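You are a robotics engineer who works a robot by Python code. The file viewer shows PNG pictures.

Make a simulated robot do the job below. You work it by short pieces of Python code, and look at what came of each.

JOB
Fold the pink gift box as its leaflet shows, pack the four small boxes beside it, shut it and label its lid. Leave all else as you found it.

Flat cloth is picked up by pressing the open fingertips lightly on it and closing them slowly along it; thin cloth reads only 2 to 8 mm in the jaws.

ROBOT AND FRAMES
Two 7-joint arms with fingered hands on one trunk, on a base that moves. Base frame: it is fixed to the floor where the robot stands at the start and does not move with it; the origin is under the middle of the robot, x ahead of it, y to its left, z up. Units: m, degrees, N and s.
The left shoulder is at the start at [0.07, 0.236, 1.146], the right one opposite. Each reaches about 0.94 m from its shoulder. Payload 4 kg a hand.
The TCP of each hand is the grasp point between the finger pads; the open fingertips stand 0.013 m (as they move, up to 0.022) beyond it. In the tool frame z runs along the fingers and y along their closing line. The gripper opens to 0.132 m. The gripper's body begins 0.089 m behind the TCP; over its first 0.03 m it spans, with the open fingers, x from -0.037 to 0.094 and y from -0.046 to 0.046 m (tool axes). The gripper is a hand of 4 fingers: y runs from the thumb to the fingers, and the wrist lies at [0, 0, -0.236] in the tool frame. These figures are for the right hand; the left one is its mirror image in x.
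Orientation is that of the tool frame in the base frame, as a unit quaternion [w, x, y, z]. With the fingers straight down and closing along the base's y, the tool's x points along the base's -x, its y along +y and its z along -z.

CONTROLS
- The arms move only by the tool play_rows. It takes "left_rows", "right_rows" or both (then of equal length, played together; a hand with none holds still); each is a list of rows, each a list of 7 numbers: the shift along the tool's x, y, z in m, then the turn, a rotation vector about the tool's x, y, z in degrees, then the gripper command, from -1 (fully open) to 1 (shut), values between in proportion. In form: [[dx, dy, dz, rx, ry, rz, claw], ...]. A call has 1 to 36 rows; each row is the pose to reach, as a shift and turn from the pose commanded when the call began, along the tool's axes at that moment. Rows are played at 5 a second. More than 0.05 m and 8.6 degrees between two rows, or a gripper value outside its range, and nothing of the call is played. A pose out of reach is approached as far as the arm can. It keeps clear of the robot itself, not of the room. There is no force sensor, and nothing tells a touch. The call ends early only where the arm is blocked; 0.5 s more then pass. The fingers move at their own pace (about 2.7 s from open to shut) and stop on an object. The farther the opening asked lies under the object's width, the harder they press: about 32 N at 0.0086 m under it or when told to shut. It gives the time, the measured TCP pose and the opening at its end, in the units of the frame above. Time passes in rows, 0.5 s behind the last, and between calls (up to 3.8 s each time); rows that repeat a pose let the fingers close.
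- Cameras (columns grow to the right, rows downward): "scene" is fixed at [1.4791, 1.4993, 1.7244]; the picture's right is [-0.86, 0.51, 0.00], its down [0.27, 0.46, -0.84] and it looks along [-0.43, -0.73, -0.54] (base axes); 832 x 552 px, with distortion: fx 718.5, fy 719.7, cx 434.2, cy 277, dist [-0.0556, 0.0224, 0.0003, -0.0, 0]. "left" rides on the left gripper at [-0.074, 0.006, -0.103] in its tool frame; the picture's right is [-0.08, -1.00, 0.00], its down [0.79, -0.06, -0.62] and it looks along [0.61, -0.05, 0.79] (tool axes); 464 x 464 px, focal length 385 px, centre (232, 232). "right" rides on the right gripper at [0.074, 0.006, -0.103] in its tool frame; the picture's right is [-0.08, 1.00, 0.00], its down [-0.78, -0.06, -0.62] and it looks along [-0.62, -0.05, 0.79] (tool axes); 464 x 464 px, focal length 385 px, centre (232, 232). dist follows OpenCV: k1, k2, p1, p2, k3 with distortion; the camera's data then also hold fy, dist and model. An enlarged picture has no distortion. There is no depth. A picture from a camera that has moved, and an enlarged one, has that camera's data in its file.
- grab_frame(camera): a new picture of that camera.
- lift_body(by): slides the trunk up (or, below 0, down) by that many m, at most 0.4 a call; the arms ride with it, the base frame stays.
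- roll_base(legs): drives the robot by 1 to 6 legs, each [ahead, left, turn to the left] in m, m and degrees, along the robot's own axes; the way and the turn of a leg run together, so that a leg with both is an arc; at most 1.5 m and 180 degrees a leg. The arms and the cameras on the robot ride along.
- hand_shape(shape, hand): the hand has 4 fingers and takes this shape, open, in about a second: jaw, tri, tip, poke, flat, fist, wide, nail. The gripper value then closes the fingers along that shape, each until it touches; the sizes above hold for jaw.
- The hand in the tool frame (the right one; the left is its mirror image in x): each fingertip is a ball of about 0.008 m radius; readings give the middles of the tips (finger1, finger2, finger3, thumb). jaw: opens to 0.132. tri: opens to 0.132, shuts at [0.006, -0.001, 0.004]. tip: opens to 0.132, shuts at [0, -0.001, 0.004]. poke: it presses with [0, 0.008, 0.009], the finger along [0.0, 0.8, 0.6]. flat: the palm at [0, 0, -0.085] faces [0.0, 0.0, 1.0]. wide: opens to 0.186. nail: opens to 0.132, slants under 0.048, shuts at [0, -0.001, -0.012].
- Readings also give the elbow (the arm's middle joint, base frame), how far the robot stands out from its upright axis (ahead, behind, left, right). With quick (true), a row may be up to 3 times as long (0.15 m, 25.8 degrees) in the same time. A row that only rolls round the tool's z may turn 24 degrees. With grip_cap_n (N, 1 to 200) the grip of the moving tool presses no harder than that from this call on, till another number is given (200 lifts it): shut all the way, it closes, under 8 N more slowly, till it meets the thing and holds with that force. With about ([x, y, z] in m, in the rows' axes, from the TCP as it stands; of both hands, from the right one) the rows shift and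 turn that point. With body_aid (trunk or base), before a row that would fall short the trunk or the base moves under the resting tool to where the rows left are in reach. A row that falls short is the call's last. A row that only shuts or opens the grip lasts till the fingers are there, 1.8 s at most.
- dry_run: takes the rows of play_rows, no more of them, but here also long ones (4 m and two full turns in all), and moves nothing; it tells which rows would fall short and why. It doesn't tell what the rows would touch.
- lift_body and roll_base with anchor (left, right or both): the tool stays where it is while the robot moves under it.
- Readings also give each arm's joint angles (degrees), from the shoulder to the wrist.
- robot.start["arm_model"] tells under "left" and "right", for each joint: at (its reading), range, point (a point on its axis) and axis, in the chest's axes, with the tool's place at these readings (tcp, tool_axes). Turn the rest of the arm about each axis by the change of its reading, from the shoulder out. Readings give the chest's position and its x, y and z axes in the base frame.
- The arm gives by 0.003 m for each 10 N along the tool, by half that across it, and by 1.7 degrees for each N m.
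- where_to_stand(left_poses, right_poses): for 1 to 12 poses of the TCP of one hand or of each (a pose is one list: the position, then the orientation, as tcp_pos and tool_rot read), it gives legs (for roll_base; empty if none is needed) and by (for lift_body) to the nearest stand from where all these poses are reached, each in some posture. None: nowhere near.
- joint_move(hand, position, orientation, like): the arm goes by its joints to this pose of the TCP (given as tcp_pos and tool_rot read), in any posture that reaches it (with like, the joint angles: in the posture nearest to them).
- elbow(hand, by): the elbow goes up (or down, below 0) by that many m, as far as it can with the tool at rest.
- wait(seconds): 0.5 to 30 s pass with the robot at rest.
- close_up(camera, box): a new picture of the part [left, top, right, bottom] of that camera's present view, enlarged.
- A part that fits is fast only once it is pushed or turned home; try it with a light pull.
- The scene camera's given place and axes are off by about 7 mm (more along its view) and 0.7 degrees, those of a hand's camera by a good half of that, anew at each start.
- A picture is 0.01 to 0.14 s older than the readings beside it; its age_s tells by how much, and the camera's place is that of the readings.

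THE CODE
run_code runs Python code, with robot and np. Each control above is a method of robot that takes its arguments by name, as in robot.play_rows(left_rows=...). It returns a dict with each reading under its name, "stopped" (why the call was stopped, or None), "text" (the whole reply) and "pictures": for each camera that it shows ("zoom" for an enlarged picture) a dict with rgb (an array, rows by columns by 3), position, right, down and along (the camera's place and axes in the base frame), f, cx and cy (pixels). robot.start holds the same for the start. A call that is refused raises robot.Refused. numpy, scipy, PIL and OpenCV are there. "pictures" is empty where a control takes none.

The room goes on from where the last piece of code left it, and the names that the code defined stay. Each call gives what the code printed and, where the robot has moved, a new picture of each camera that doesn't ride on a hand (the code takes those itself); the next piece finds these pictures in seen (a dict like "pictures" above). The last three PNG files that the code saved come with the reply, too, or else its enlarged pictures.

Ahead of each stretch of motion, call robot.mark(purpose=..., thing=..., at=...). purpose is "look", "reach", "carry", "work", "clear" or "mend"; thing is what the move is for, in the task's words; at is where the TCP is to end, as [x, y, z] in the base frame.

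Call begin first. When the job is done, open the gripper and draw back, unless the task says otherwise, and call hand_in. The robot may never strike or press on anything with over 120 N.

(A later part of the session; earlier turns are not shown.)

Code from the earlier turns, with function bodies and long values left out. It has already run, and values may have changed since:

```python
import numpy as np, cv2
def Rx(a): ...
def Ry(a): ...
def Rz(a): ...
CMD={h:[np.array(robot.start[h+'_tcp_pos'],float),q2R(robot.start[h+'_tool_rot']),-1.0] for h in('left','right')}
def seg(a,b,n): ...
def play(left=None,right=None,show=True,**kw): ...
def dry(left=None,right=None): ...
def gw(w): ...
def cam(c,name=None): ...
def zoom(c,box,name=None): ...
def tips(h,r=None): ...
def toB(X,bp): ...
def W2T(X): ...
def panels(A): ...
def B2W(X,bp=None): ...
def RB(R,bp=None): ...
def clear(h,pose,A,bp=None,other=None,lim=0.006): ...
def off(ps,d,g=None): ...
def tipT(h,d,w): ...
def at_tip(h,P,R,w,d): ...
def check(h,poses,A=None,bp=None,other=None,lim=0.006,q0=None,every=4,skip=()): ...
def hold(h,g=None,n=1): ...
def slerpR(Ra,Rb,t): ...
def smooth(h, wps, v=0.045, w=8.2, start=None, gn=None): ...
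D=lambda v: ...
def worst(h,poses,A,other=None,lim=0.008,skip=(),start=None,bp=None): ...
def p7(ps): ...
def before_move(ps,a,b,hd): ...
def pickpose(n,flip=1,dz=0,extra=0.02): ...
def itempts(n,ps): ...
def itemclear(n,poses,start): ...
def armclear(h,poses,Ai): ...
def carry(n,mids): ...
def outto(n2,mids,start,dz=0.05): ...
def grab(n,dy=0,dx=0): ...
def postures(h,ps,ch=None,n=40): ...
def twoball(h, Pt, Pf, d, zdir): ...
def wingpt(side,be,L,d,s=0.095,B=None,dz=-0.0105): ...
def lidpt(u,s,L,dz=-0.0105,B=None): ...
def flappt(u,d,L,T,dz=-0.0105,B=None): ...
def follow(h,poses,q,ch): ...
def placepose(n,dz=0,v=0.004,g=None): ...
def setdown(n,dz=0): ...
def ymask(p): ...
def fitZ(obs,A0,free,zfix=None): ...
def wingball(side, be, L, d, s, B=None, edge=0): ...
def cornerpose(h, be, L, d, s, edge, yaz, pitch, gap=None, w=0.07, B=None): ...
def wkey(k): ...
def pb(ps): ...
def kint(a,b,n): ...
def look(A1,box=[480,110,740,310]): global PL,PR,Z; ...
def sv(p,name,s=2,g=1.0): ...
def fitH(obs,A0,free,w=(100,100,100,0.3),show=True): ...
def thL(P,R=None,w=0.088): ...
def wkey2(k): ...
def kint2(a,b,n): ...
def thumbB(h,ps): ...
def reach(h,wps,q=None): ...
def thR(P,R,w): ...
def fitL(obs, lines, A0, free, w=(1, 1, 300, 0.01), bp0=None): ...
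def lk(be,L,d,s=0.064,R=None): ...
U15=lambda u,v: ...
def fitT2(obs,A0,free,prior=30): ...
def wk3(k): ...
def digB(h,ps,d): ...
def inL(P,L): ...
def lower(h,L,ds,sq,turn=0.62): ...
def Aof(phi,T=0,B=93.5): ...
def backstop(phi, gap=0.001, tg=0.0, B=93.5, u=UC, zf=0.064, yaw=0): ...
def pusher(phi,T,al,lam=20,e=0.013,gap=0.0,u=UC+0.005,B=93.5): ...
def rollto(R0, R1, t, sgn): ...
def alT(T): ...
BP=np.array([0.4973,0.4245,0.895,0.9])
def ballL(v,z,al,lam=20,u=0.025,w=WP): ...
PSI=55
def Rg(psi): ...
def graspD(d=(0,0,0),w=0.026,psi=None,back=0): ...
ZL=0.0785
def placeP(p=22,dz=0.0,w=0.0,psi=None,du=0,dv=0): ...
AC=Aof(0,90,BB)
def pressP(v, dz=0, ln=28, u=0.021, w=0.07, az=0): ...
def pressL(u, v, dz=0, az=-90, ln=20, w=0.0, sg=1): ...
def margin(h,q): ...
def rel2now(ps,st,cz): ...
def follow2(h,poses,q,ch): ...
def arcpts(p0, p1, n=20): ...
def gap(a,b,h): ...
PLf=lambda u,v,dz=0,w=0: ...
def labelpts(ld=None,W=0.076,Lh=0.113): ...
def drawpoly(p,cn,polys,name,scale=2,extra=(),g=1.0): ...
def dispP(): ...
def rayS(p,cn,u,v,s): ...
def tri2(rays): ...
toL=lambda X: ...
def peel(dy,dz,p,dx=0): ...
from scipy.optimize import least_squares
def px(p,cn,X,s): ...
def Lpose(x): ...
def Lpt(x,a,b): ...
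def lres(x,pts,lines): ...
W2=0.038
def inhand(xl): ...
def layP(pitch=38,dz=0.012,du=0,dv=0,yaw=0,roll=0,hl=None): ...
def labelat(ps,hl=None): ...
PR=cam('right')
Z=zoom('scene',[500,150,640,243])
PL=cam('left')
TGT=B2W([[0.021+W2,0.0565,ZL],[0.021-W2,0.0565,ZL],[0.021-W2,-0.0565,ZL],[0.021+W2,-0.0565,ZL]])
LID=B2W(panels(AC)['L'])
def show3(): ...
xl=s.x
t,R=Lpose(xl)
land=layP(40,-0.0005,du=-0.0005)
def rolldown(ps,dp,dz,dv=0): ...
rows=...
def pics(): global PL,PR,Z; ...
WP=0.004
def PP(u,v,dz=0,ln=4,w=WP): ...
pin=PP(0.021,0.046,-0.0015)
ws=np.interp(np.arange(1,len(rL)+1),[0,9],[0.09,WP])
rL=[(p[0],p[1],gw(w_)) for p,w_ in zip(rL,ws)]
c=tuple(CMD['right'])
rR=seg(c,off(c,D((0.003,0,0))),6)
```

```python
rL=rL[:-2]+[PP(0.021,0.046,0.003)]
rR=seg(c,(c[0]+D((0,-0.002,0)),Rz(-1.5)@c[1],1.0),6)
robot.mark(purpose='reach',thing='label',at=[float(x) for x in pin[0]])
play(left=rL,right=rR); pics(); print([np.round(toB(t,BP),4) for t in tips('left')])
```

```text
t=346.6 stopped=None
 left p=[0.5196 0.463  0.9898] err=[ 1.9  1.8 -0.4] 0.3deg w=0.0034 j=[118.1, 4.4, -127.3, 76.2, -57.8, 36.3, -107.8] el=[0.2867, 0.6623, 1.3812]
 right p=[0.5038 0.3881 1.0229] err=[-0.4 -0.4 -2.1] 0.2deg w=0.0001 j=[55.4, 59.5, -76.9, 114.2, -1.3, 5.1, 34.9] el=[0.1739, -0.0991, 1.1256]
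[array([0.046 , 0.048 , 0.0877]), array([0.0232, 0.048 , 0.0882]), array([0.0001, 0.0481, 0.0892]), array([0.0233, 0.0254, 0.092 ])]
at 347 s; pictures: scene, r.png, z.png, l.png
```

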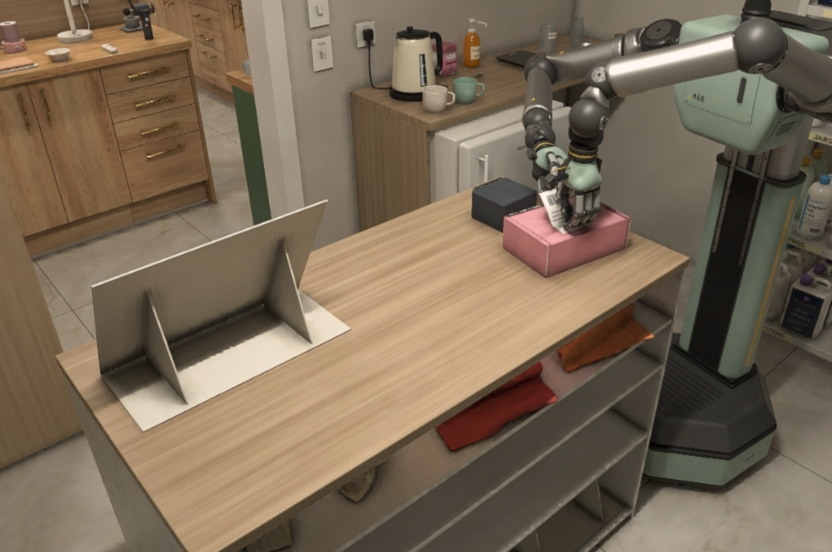

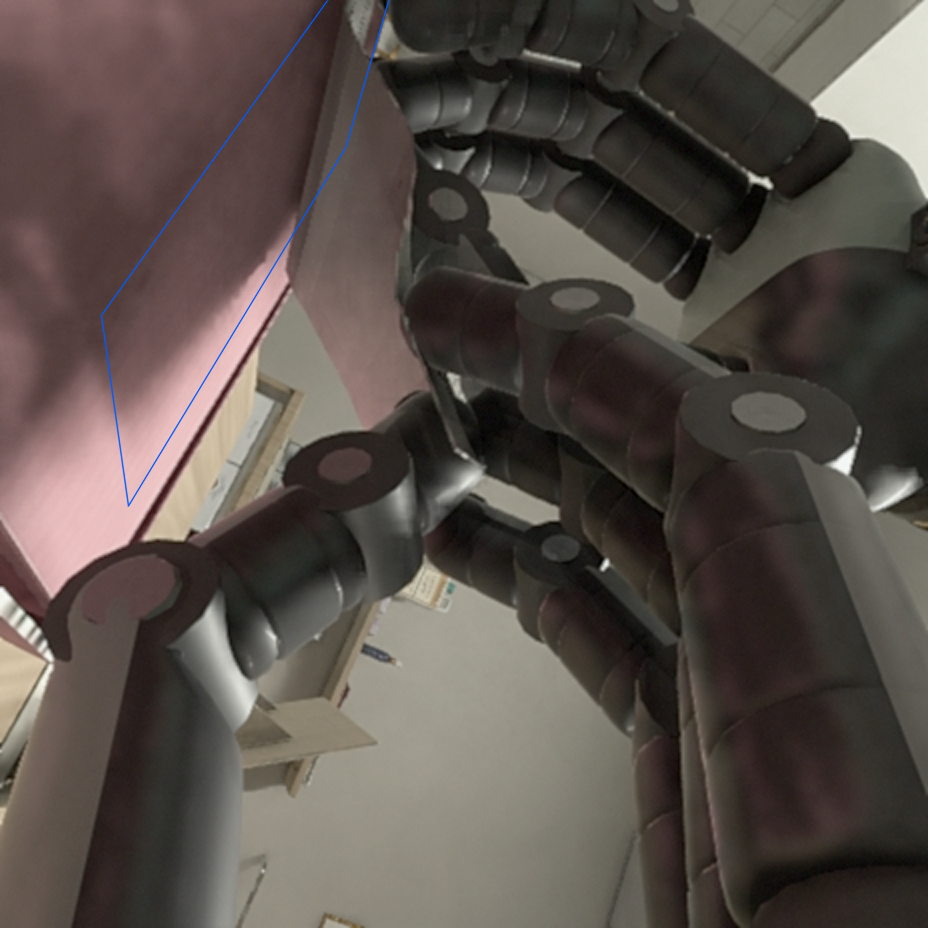

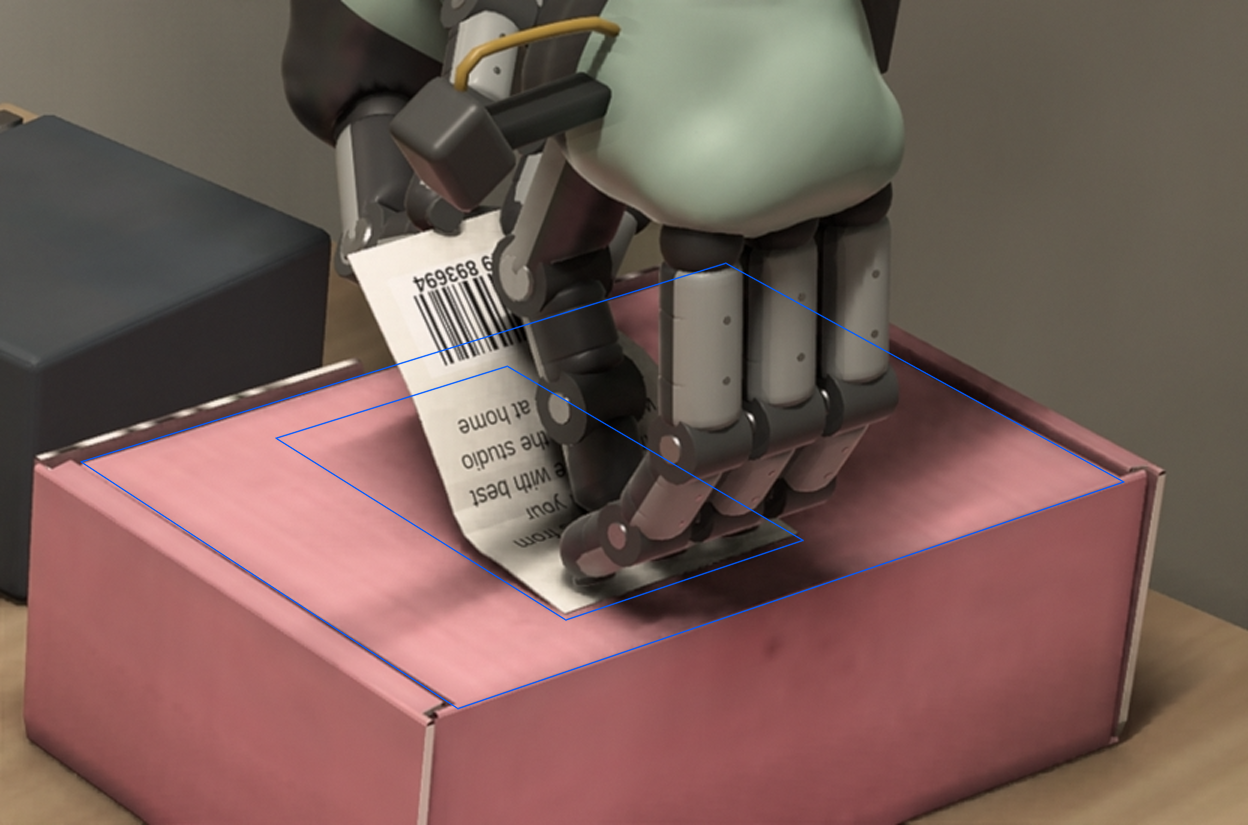

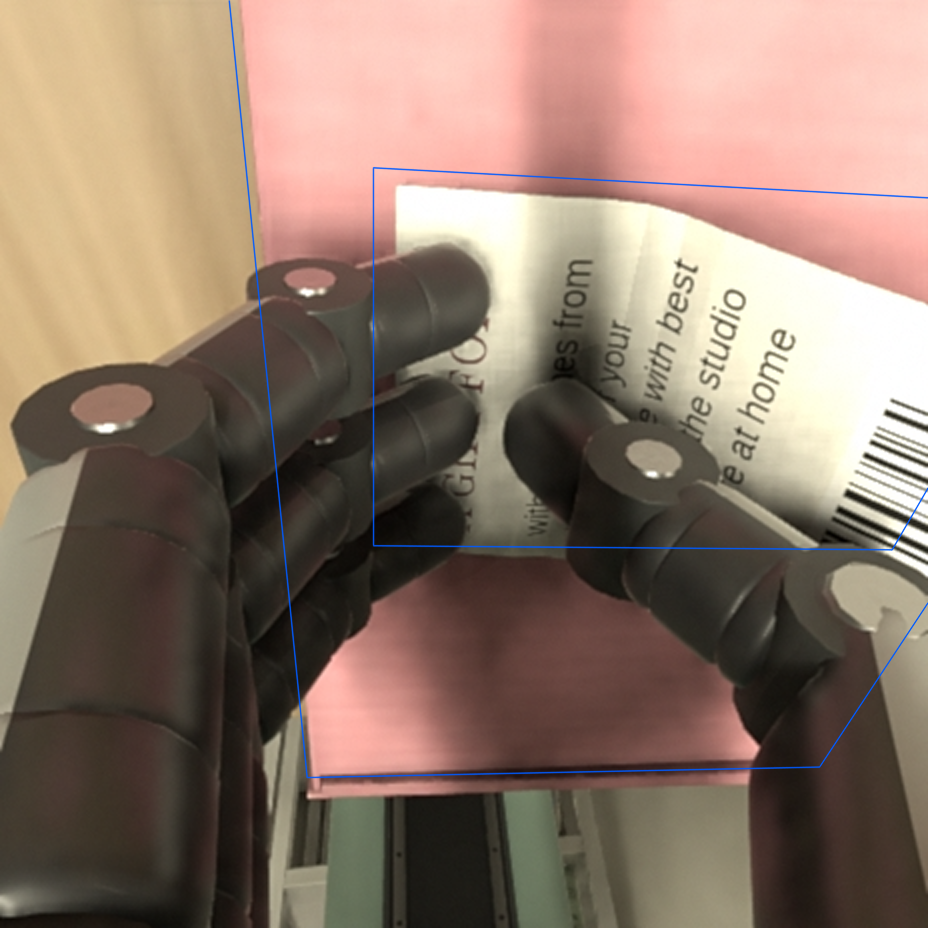

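```python
c=tuple(CMD['right'])
rR=[off(c,D((0.0005,0.002,0))),off(c,D((0.001,0.0035,0))),off(c,D((0.001,0.0035,0))),off(c,D((0.001,0.0035,0)))]
rL=[PP(0.021,0.046,0.0022,ln=3.5),PP(0.021,0.046,0.0005,ln=2.5),PP(0.021,0.046,-0.0012,ln=2),PP(0.021,0.046,-0.002,ln=2)]
robot.mark(purpose='work',thing='label',at=[float(x) for x in rL[-1][0]])
play(left=rL,right=rR); pics(); print([np.round(toB(t,BP),4) for t in tips('left')])
```

```text
t=348.5 stopped=None
 left p=[0.5181 0.4617 0.9871] err=[0.4 0.7 2.3] 0.3deg w=0.0039 j=[118.1, 2.4, -128.1, 75.1, -58.9, 36.6, -107.8] el=[0.2894, 0.652, 1.3804]
 right p=[0.5045 0.391  1.0245] err=[-0.7 -1.  -0.5] 0.3deg w=0.0001 j=[55.7, 58.9, -76.8, 113.9, -1.8, 4.9, 35.1] el=[0.1762, -0.0948, 1.1227]
[array([0.0447, 0.0466, 0.0864]), array([0.0219, 0.0471, 0.0868]), array([-0.0014,  0.047 ,  0.0869]), array([0.022 , 0.0263, 0.0883])]
at 348 s; pictures: scene, r.png, z.png, l.png
```

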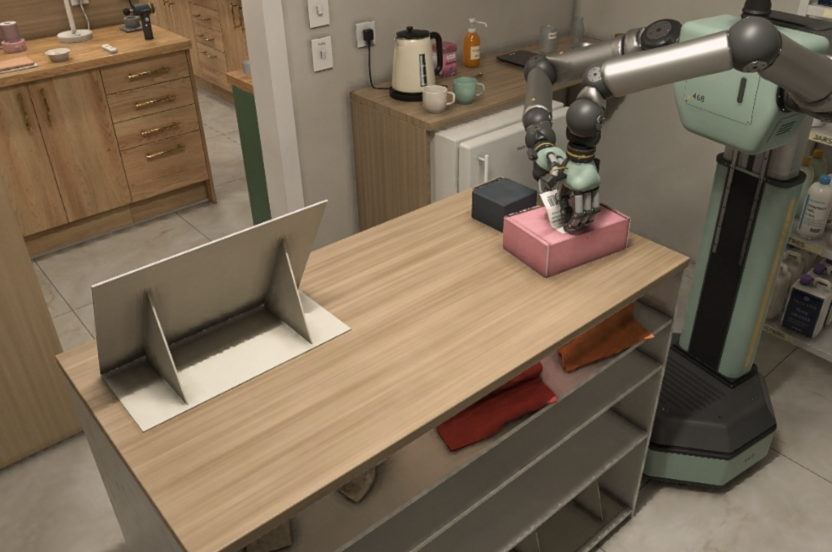

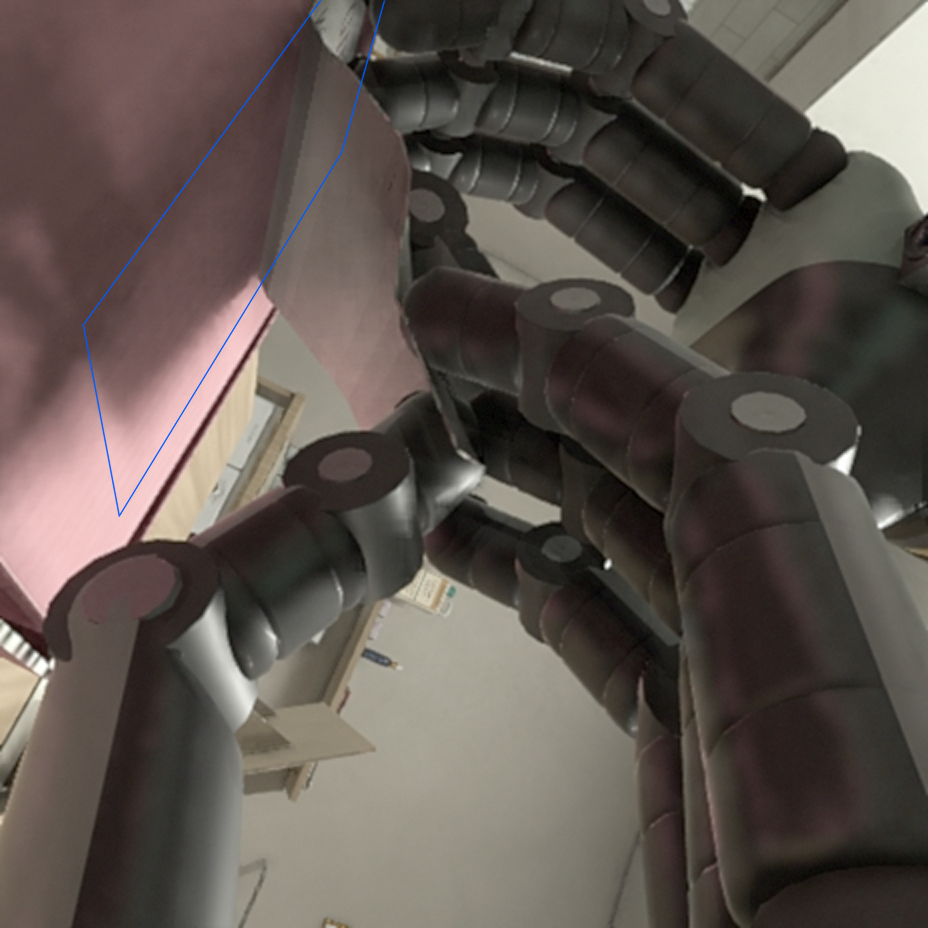

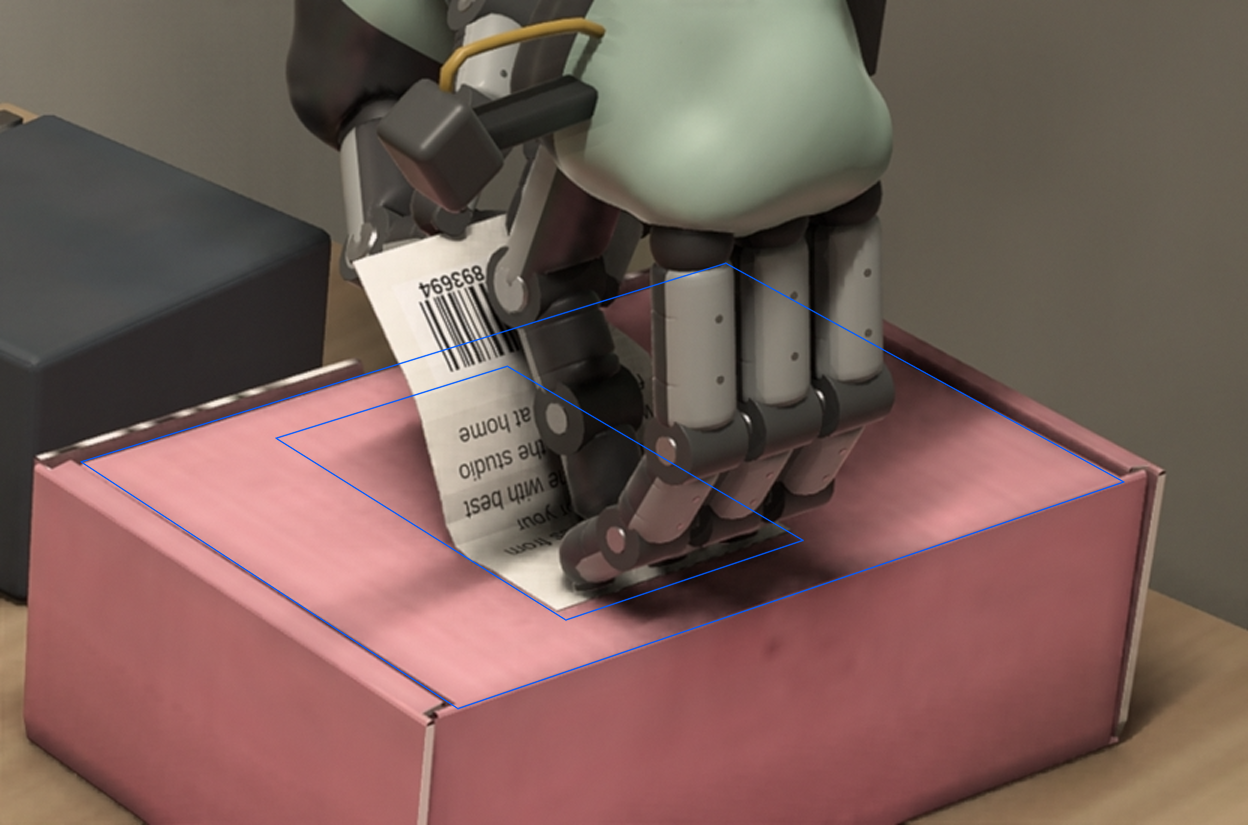

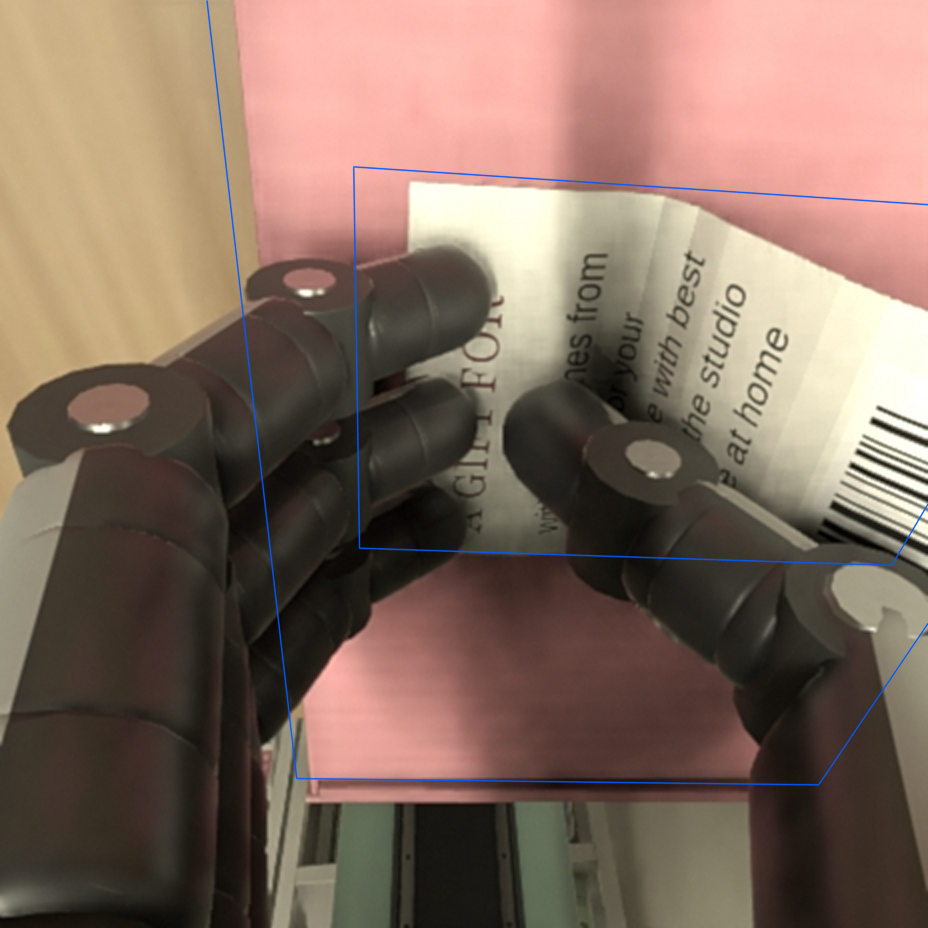

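```python
c=tuple(CMD['right']); yv=c[1][:,1]; zv=c[1][:,2]
def rel(w,back,up=0): return (c[0]+yv*w*0.3-zv*back+[0,0,up],c[1],gw(w))
rR=[rel(0.008,0),rel(0.016,0),rel(0.020,0.003),rel(0.022,0.012),rel(0.024,0.025),rel(0.026,0.042,0.001),rel(0.026,0.062,0.003)]
print([np.round(toB(p[0],BP),3) for p in rR]); r=dry(right=rR); print(worst('right',rR,AC,other=tuple(CMD['left']),lim=0.02))
```

```text
[array([ 0.006, -0.032,  0.132]), array([ 0.005, -0.031,  0.134]), array([ 0.004, -0.033,  0.135]), array([-0.001, -0.041,  0.137]), array([-0.007, -0.052,  0.139]), array([-0.016, -0.066,  0.143]), array([-0.025, -0.084,  0.148])]
every row is in reach
right fingertips at the last pose, as now bent (base frame): [[0.456, 0.351, 1.03], [0.472, 0.347, 1.047], [0.492, 0.335, 1.053], [0.474, 0.34, 1.039]]
{'th/F': (19.0, -0.8), 'cam/F': (19.0, -0.8), 'th/L': (18.0, -0.8), 'th/T': (18.0, -0.8), 'f1tip/other': (20.0, -0.8), 'f2tip/other': (12.0, -0.8), 'f3tip/other': (18.0, -0.2), 'thtip/other': (18.0, -0.8)}
at 348 s; pictures: scene
```

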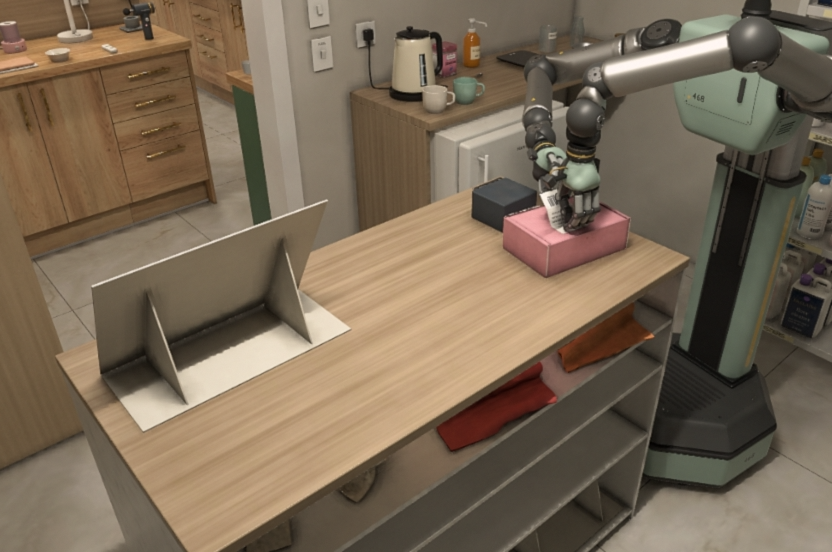

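```python
def rel(w,back,up=0): return (c[0]+yv*w*0.15-zv*back+[0,0,up],c[1],gw(w))
rR=[rel(0.012,0),rel(0.018,0.002),rel(0.020,0.010),rel(0.022,0.022),rel(0.024,0.040,0.001),rel(0.026,0.064,0.004)]
robot.mark(purpose='clear',thing='label',at=[float(x) for x in rR[-1][0]])
play(right=rR); pics()
```

```text
t=350.1 stopped=None
 left p=[0.5167 0.4612 0.9856] err=[-1.   0.2  0.8] 0.4deg w=0.0048 j=[117.9, 2.5, -128.2, 75.2, -58.8, 36.6, -107.8] el=[0.2884, 0.6545, 1.3798]
 right p=[0.4737 0.3377 1.0398] err=[-0.2  0.5 -0.8] 0.2deg w=0.0298 j=[53.5, 69.9, -75.1, 120.5, -0.4, 9.0, 36.4] el=[0.1265, -0.132, 1.1501]
at 351 s; pictures: scene, r.png, z.png, l.png
```

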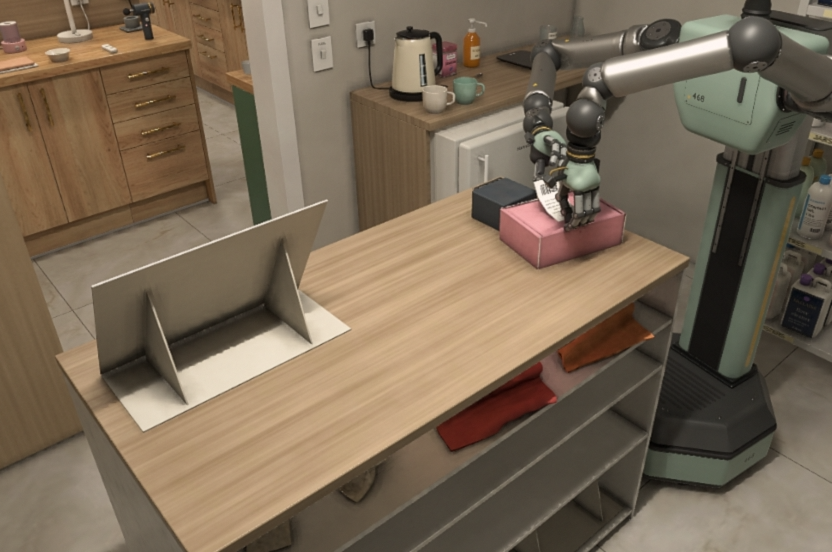

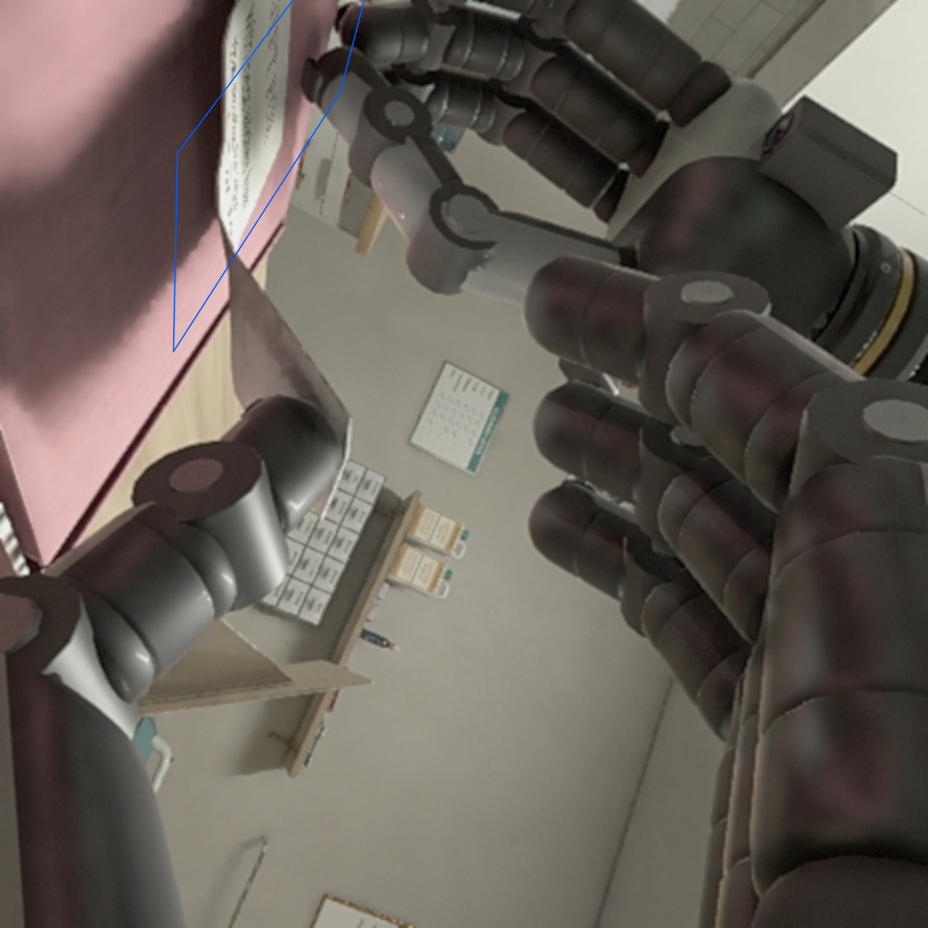

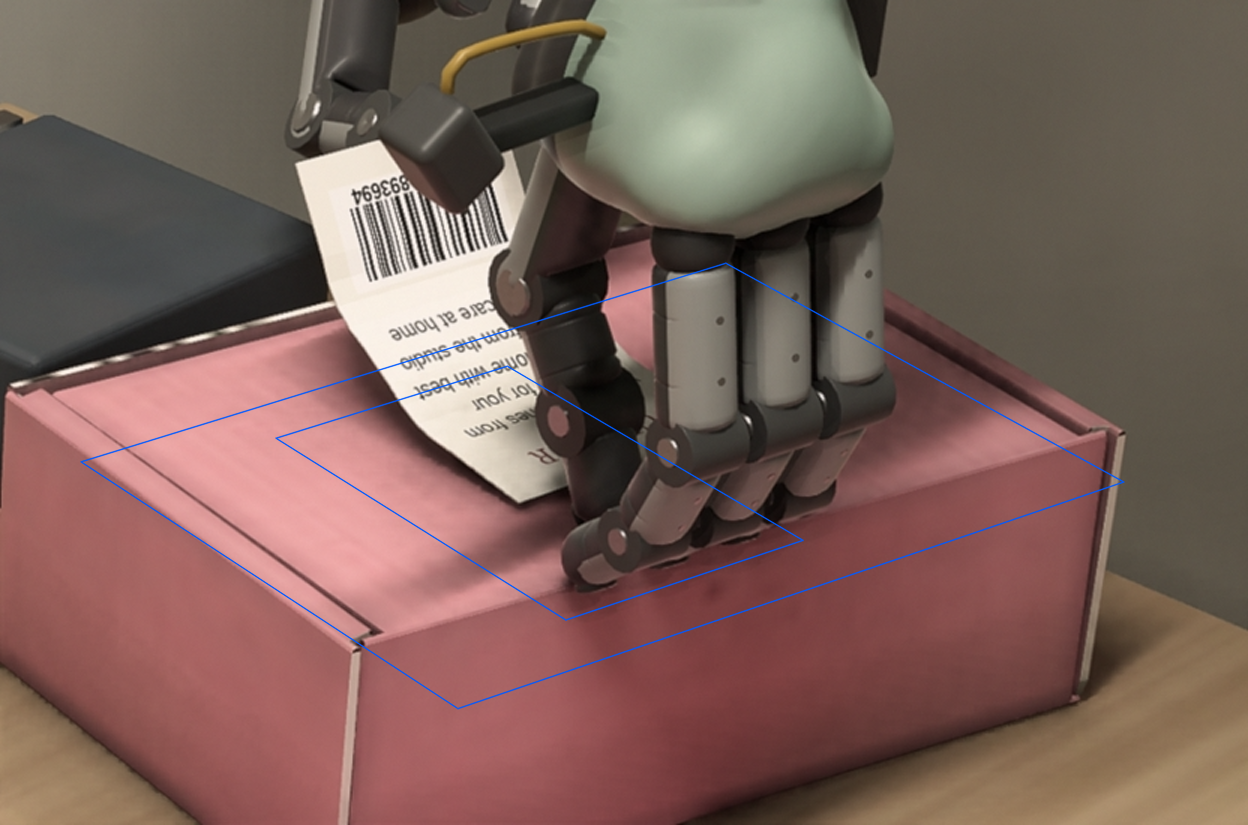

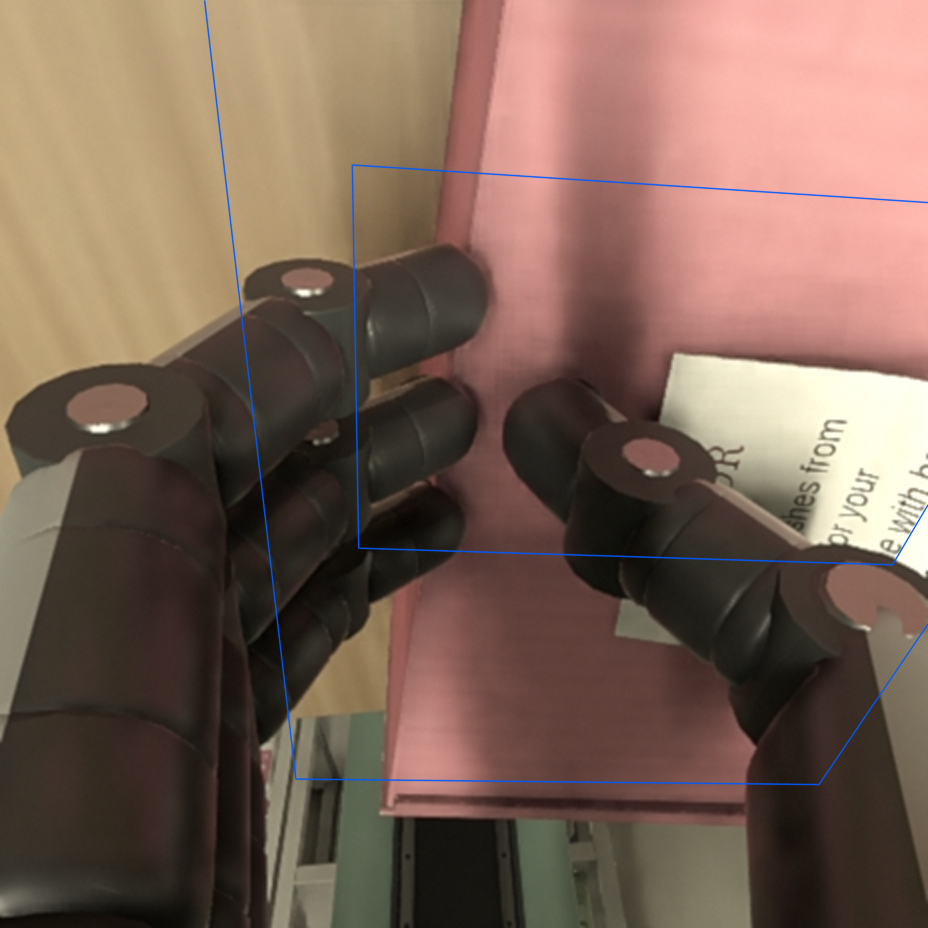

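```python
Z6,PL6,PR6=Z,PL,PR; BPold=BP.copy()
def onZ(p,cn,u,v,s,z): o,d=rayS(p,cn,u,v,s); return o+d*(z-o[2])/d[2]
old=[((432,718),.0775),((1163,470),.0775),((1117,742),0.0),((38,462),.0775)]; new=[(359,649),(1123,432),(1080,700),(9,389)]
A_=np.array([toB(onZ(Z6,'scene',*a,1.5,BPold[2]+z),BPold) for a,z in old]); B_=np.array([onZ(Z6,'scene',*b,1.5,BPold[2]+z) for b,(a,z) in zip(new,old)])
s=least_squares(lambda x:(B2W(A_,np.r_[x[0],x[1],BPold[2],x[2]])-B_)[:,:2].ravel()*1000,[BPold[0],BPold[1],BPold[3]]); print(np.round(A_,4),s.x,np.round(s.fun,1))
BP=np.r_[s.x[0],s.x[1],BPold[2],s.x[2]]
for n,rs in [('far rear',[rayS(Z6,'scene',521,503,1.5),rayS(PL6,'left',675,353,2)])]:
    X,e=tri2(rs); print(n,np.round(toB(X,BP),4),e)
print('near rear',np.round(toB(onZ(PL6,'left',615,634,2,BP[2]+.078),BP),4),'far rear',np.round(toB(onZ(PL6,'left',675,353,2,BP[2]+.078),BP),4))
print('L',[np.round(toB(t,BP),4) for t in tips('left')]); print('R',[np.round(toB(t,BP),4) for t in tips('right')])
print('front corners in T',[np.round(W2T(B2W((u,-0.082,0))),3) for u in(-.119,0,.119)])
def setT():
    global TGT,LID
    TGT=B2W([[0.020+W2,0.0555,ZL],[0.020-W2,0.0555,ZL],[0.020-W2,-0.0575,ZL],[0.020+W2,-0.0575,ZL]]); LID=B2W(panels(AC)['L'])
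setT()
Zw=zoom('scene',[460,150,640,269]); drawpoly(Zw,'scene',[TGT,LID]+dispP(),'z.png',1.5); drawpoly(PL,'left',[TGT,LID],'l.png',2)
zz=zoom('right',[70,100,250,280]); sv(zz,'r.png',2,0.6)
```

```text
[[ 0.1155  0.0751  0.0775]
 [-0.1204  0.0754  0.0775]
 [-0.1173  0.0772  0.    ]
 [ 0.1168 -0.0799  0.0775]] [ 0.4858  0.3958 -2.8953] [-0.8 -1.  -0.3 -0.1  0.9  0.2  0.3  0.9]
far rear [0.0397 0.0344 0.0781] [np.float64(1.3), np.float64(1.3)]
near rear [-0.0323  0.0248  0.078 ] far rear [0.0409 0.0339 0.078 ]
L [array([0.0502, 0.0781, 0.0848]), array([0.0274, 0.0771, 0.0853]), array([0.0042, 0.0755, 0.0855]), array([0.0286, 0.0549, 0.0885])]
R [array([-0.033 , -0.0411,  0.1487]), array([-0.0161, -0.0471,  0.1626]), array([ 0.0033, -0.0547,  0.1719]), array([ 0.0022, -0.063 ,  0.124 ])]
front corners in T [array([ 0.036, -0.291,  0.004]), array([ 0.152, -0.317,  0.004]), array([ 0.268, -0.344,  0.004])]
at 351 s; pictures: z.png, l.png, r.png
```

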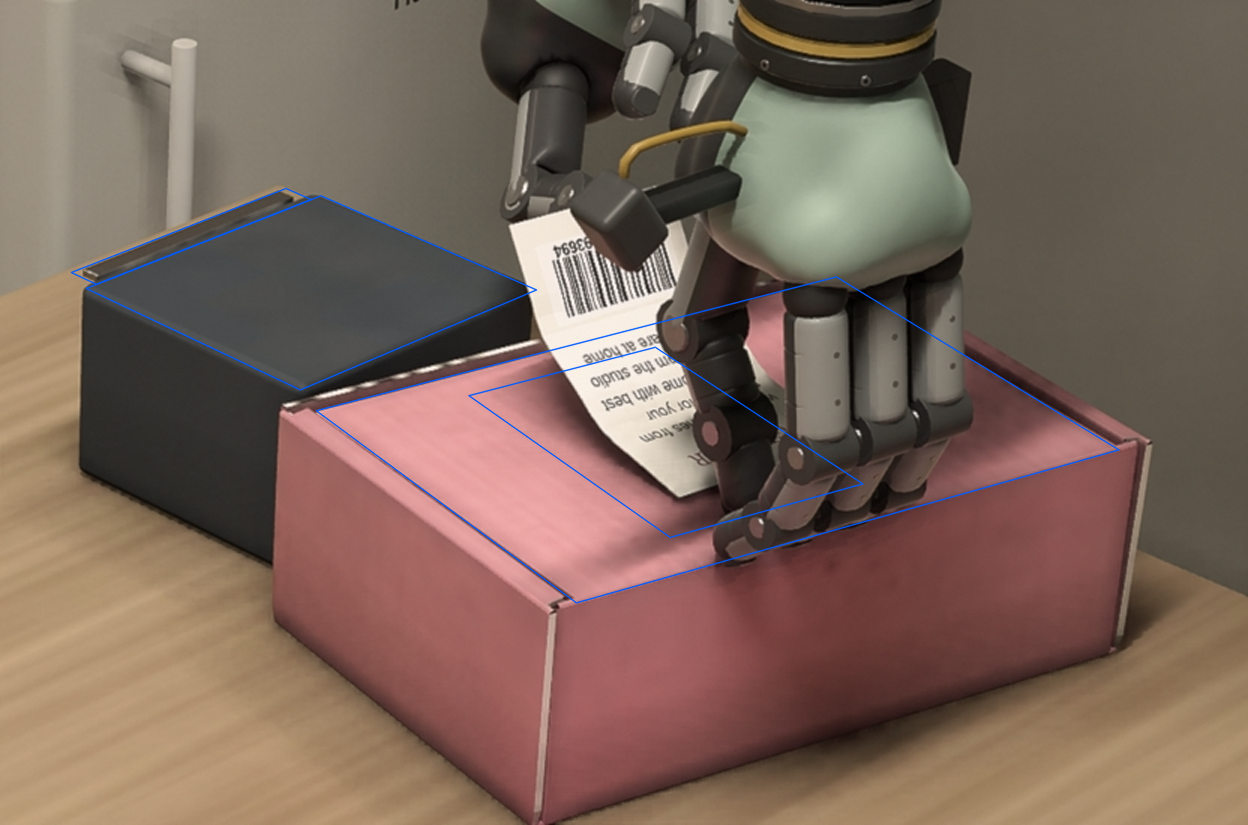

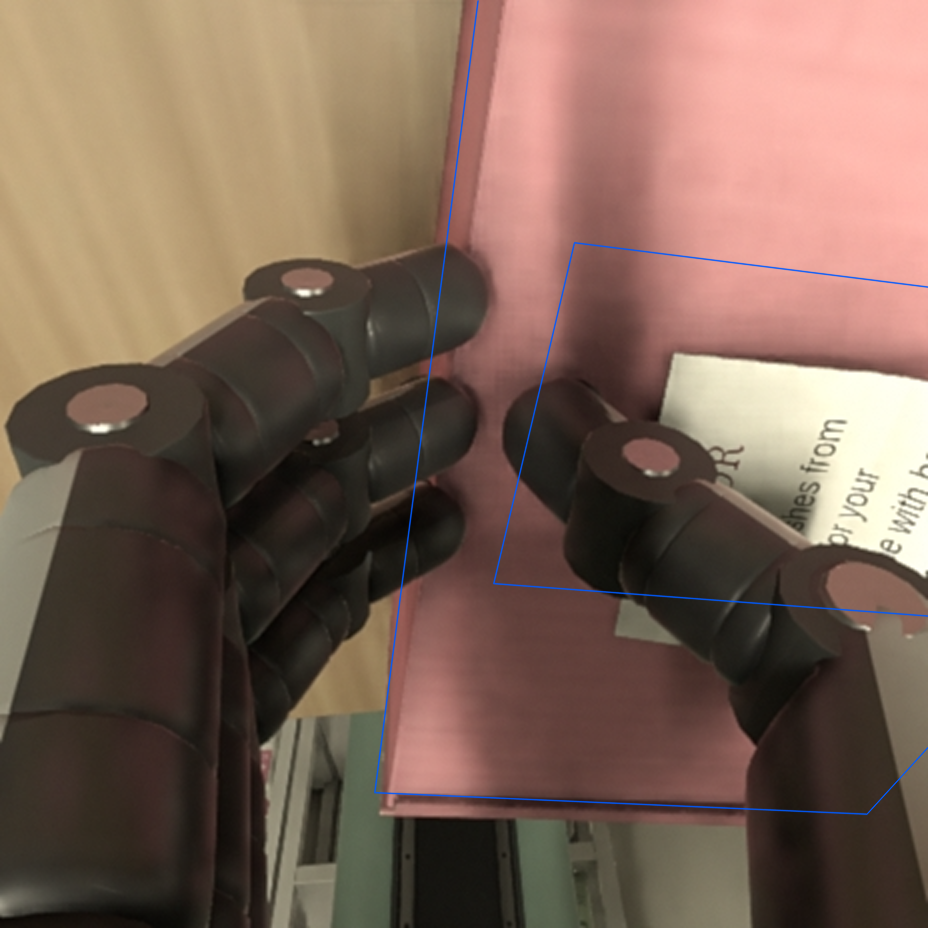

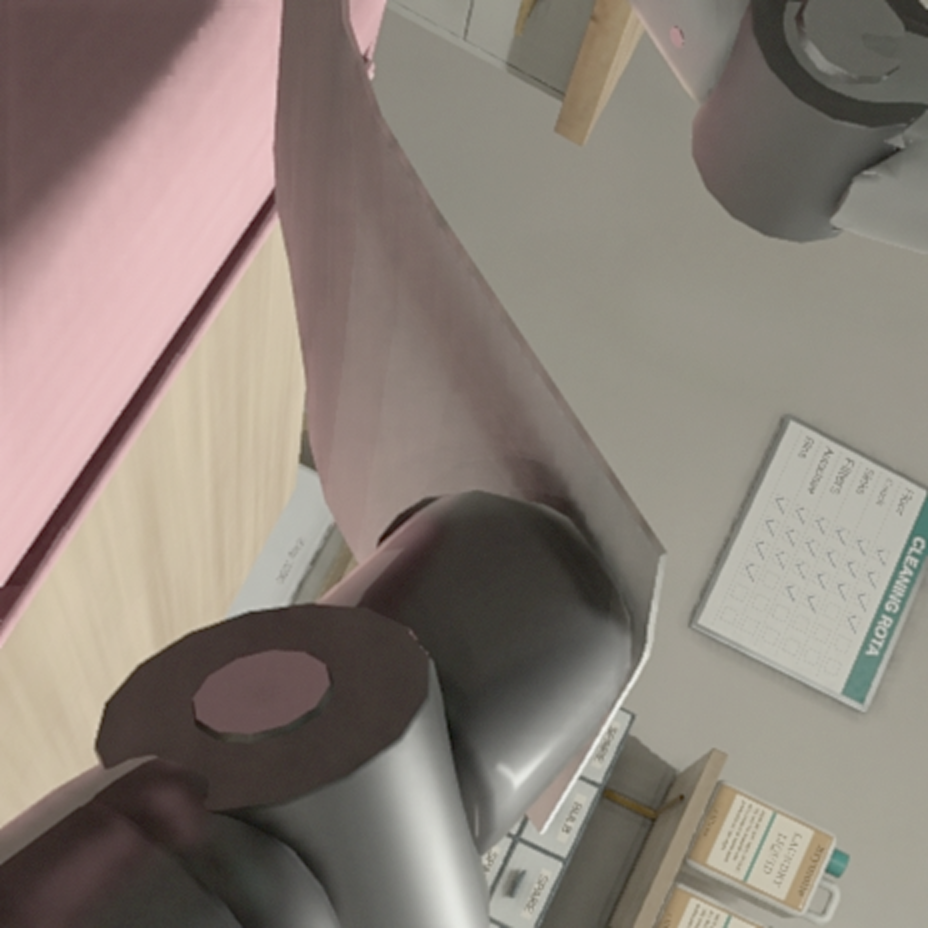

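```python
def thP(p,hb,v,u=0.008,w=0.026,yaw=0,roll=0):
    R=RB(Rz(yaw)@Ry(roll)@Rx(-p)@Rg(PSI)); return at_tip('right',B2W((u,v,ZL+hb)),R,w,'t')
c=tuple(CMD['right']); print(np.round(Rz(-BP[3])@c[1]@[np.cos(np.radians(55)),0,np.sin(np.radians(55))],3),np.round(Rz(-BP[3])@c[1][:,1],3), toB(c[0]+c[1]@tipT('right','t',0.026),BP))
for w in (0.012,0.026):
  for p,hb,v in [(35,0.028,-0.048),(45,0.022,-0.049),(60,0.017,-0.051),(75,0.016,-0.053)]:
    pr_=thP(p,hb,v,w=w); s='w%.3f p%d '%(w,p)+str([x for x in clear('right',pr_,AC,lim=0.012)])
    for vv,ln,uu in [(0.046,3,0.021),(0.05,10,0.026),(0.05,3,0.03),(0.064,3,0.03)]:
        o=clear('left',PP(uu,vv,0,ln=ln),{},other=pr_,lim=0.05); s+=' | %s'%min([float(x.split()[1]) for x in o if 'other' in x] or [99])
    print(s)
```

```text
[-0.117  0.908 -0.403] [-0.425  0.32   0.846] [ 0.0024 -0.0627  0.1261]
w0.012 p35 [] | 17.0 | 29.0 | 24.0 | 37.0
w0.012 p45 [] | 16.0 | 27.0 | 24.0 | 36.0
w0.012 p60 ['thtip/L 10'] | 8.0 | 19.0 | 14.0 | 28.0
w0.012 p75 ['f1tip/L 3', 'thtip/L 9'] | 1.0 | 12.0 | 7.0 | 20.0
w0.026 p35 [] | 10.0 | 20.0 | 18.0 | 29.0
w0.026 p45 [] | 5.0 | 18.0 | 14.0 | 25.0
w0.026 p60 ['thtip/L 10'] | 0.0 | 9.0 | 6.0 | 19.0
w0.026 p75 ['f1tip/L 7', 'thtip/L 9'] | -11.0 | 1.0 | -3.0 | 9.0
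at 351 s; pictures: none, as the robot has not moved
```

```python
cl=tuple(CMD['left']); up=PP(0.036,0.070,0.036,ln=6)
rL=[off(cl,(0,0.0005,0.008)),(cl[0]+(up[0]-cl[0])*[0.4,0.4,0.6],slerpR(cl[1],up[1],0.5),cl[2]),up]
tg=thP(36,0.030,-0.0475,w=0.018); c=tuple(CMD['right'])
rR=hold('right',n=1)+seg(c,tg,8)
r=dry(left=rL,right=rR); print(worst('right',rR,AC,other=up,lim=0.015),worst('left',rL,AC,other=c,lim=0.004))
assert 'every row is in reach' in r['text']
robot.mark(purpose='mend',thing='label',at=[float(x) for x in tg[0]])
play(left=rL,right=rR)
def pics():
    global PR,Z,PL
    PR=cam('right'); Z=zoom('scene',[490,160,630,253]); PL=cam('left')
    drawpoly(PR,'right',[TGT],'r.png',2,g=0.7); drawpoly(Z,'scene',[TGT,LID],'z.png',1.5); drawpoly(PL,'left',[TGT,LID],'l.png',2)
pics()
```

```text
every row is in reach
left fingertips at the last pose, as now bent (base frame): [[0.549, 0.464, 1.017], [0.526, 0.465, 1.017], [0.503, 0.467, 1.017], [0.525, 0.445, 1.02]]
right fingertips at the last pose, as now bent (base frame): [[0.474, 0.383, 1.026], [0.493, 0.371, 1.034], [0.511, 0.359, 1.041], [0.49, 0.345, 1.0]]
{} {'f1tip/B': (3.0, -0.8), 'f2tip/B': (2.0, -0.8), 'f3tip/B': (2.0, -0.8), 'f1tip/L': (2.0, -0.8), 'f2tip/L': (1.0, -0.8), 'f3tip/L': (1.0, -0.8), 'thtip/L': (3.0, -0.8)}
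t=354.5 stopped=None
 left p=[0.525  0.4548 1.0234] err=[ 0.2  0.3 -0.1] 0.4deg w=0.0053 j=[120.8, 3.8, -127.2, 73.8, -58.0, 41.2, -112.4] el=[0.2763, 0.6619, 1.394]
 right p=[0.4887 0.3565 1.0179] err=[-0.8  0.2 -2.5] 0.3deg w=0.0170 j=[64.9, 61.3, -72.7, 127.6, -29.5, -24.2, 65.7] el=[0.1836, -0.1043, 1.1571]
at 354 s; pictures: scene, r.png, z.png, l.png
```

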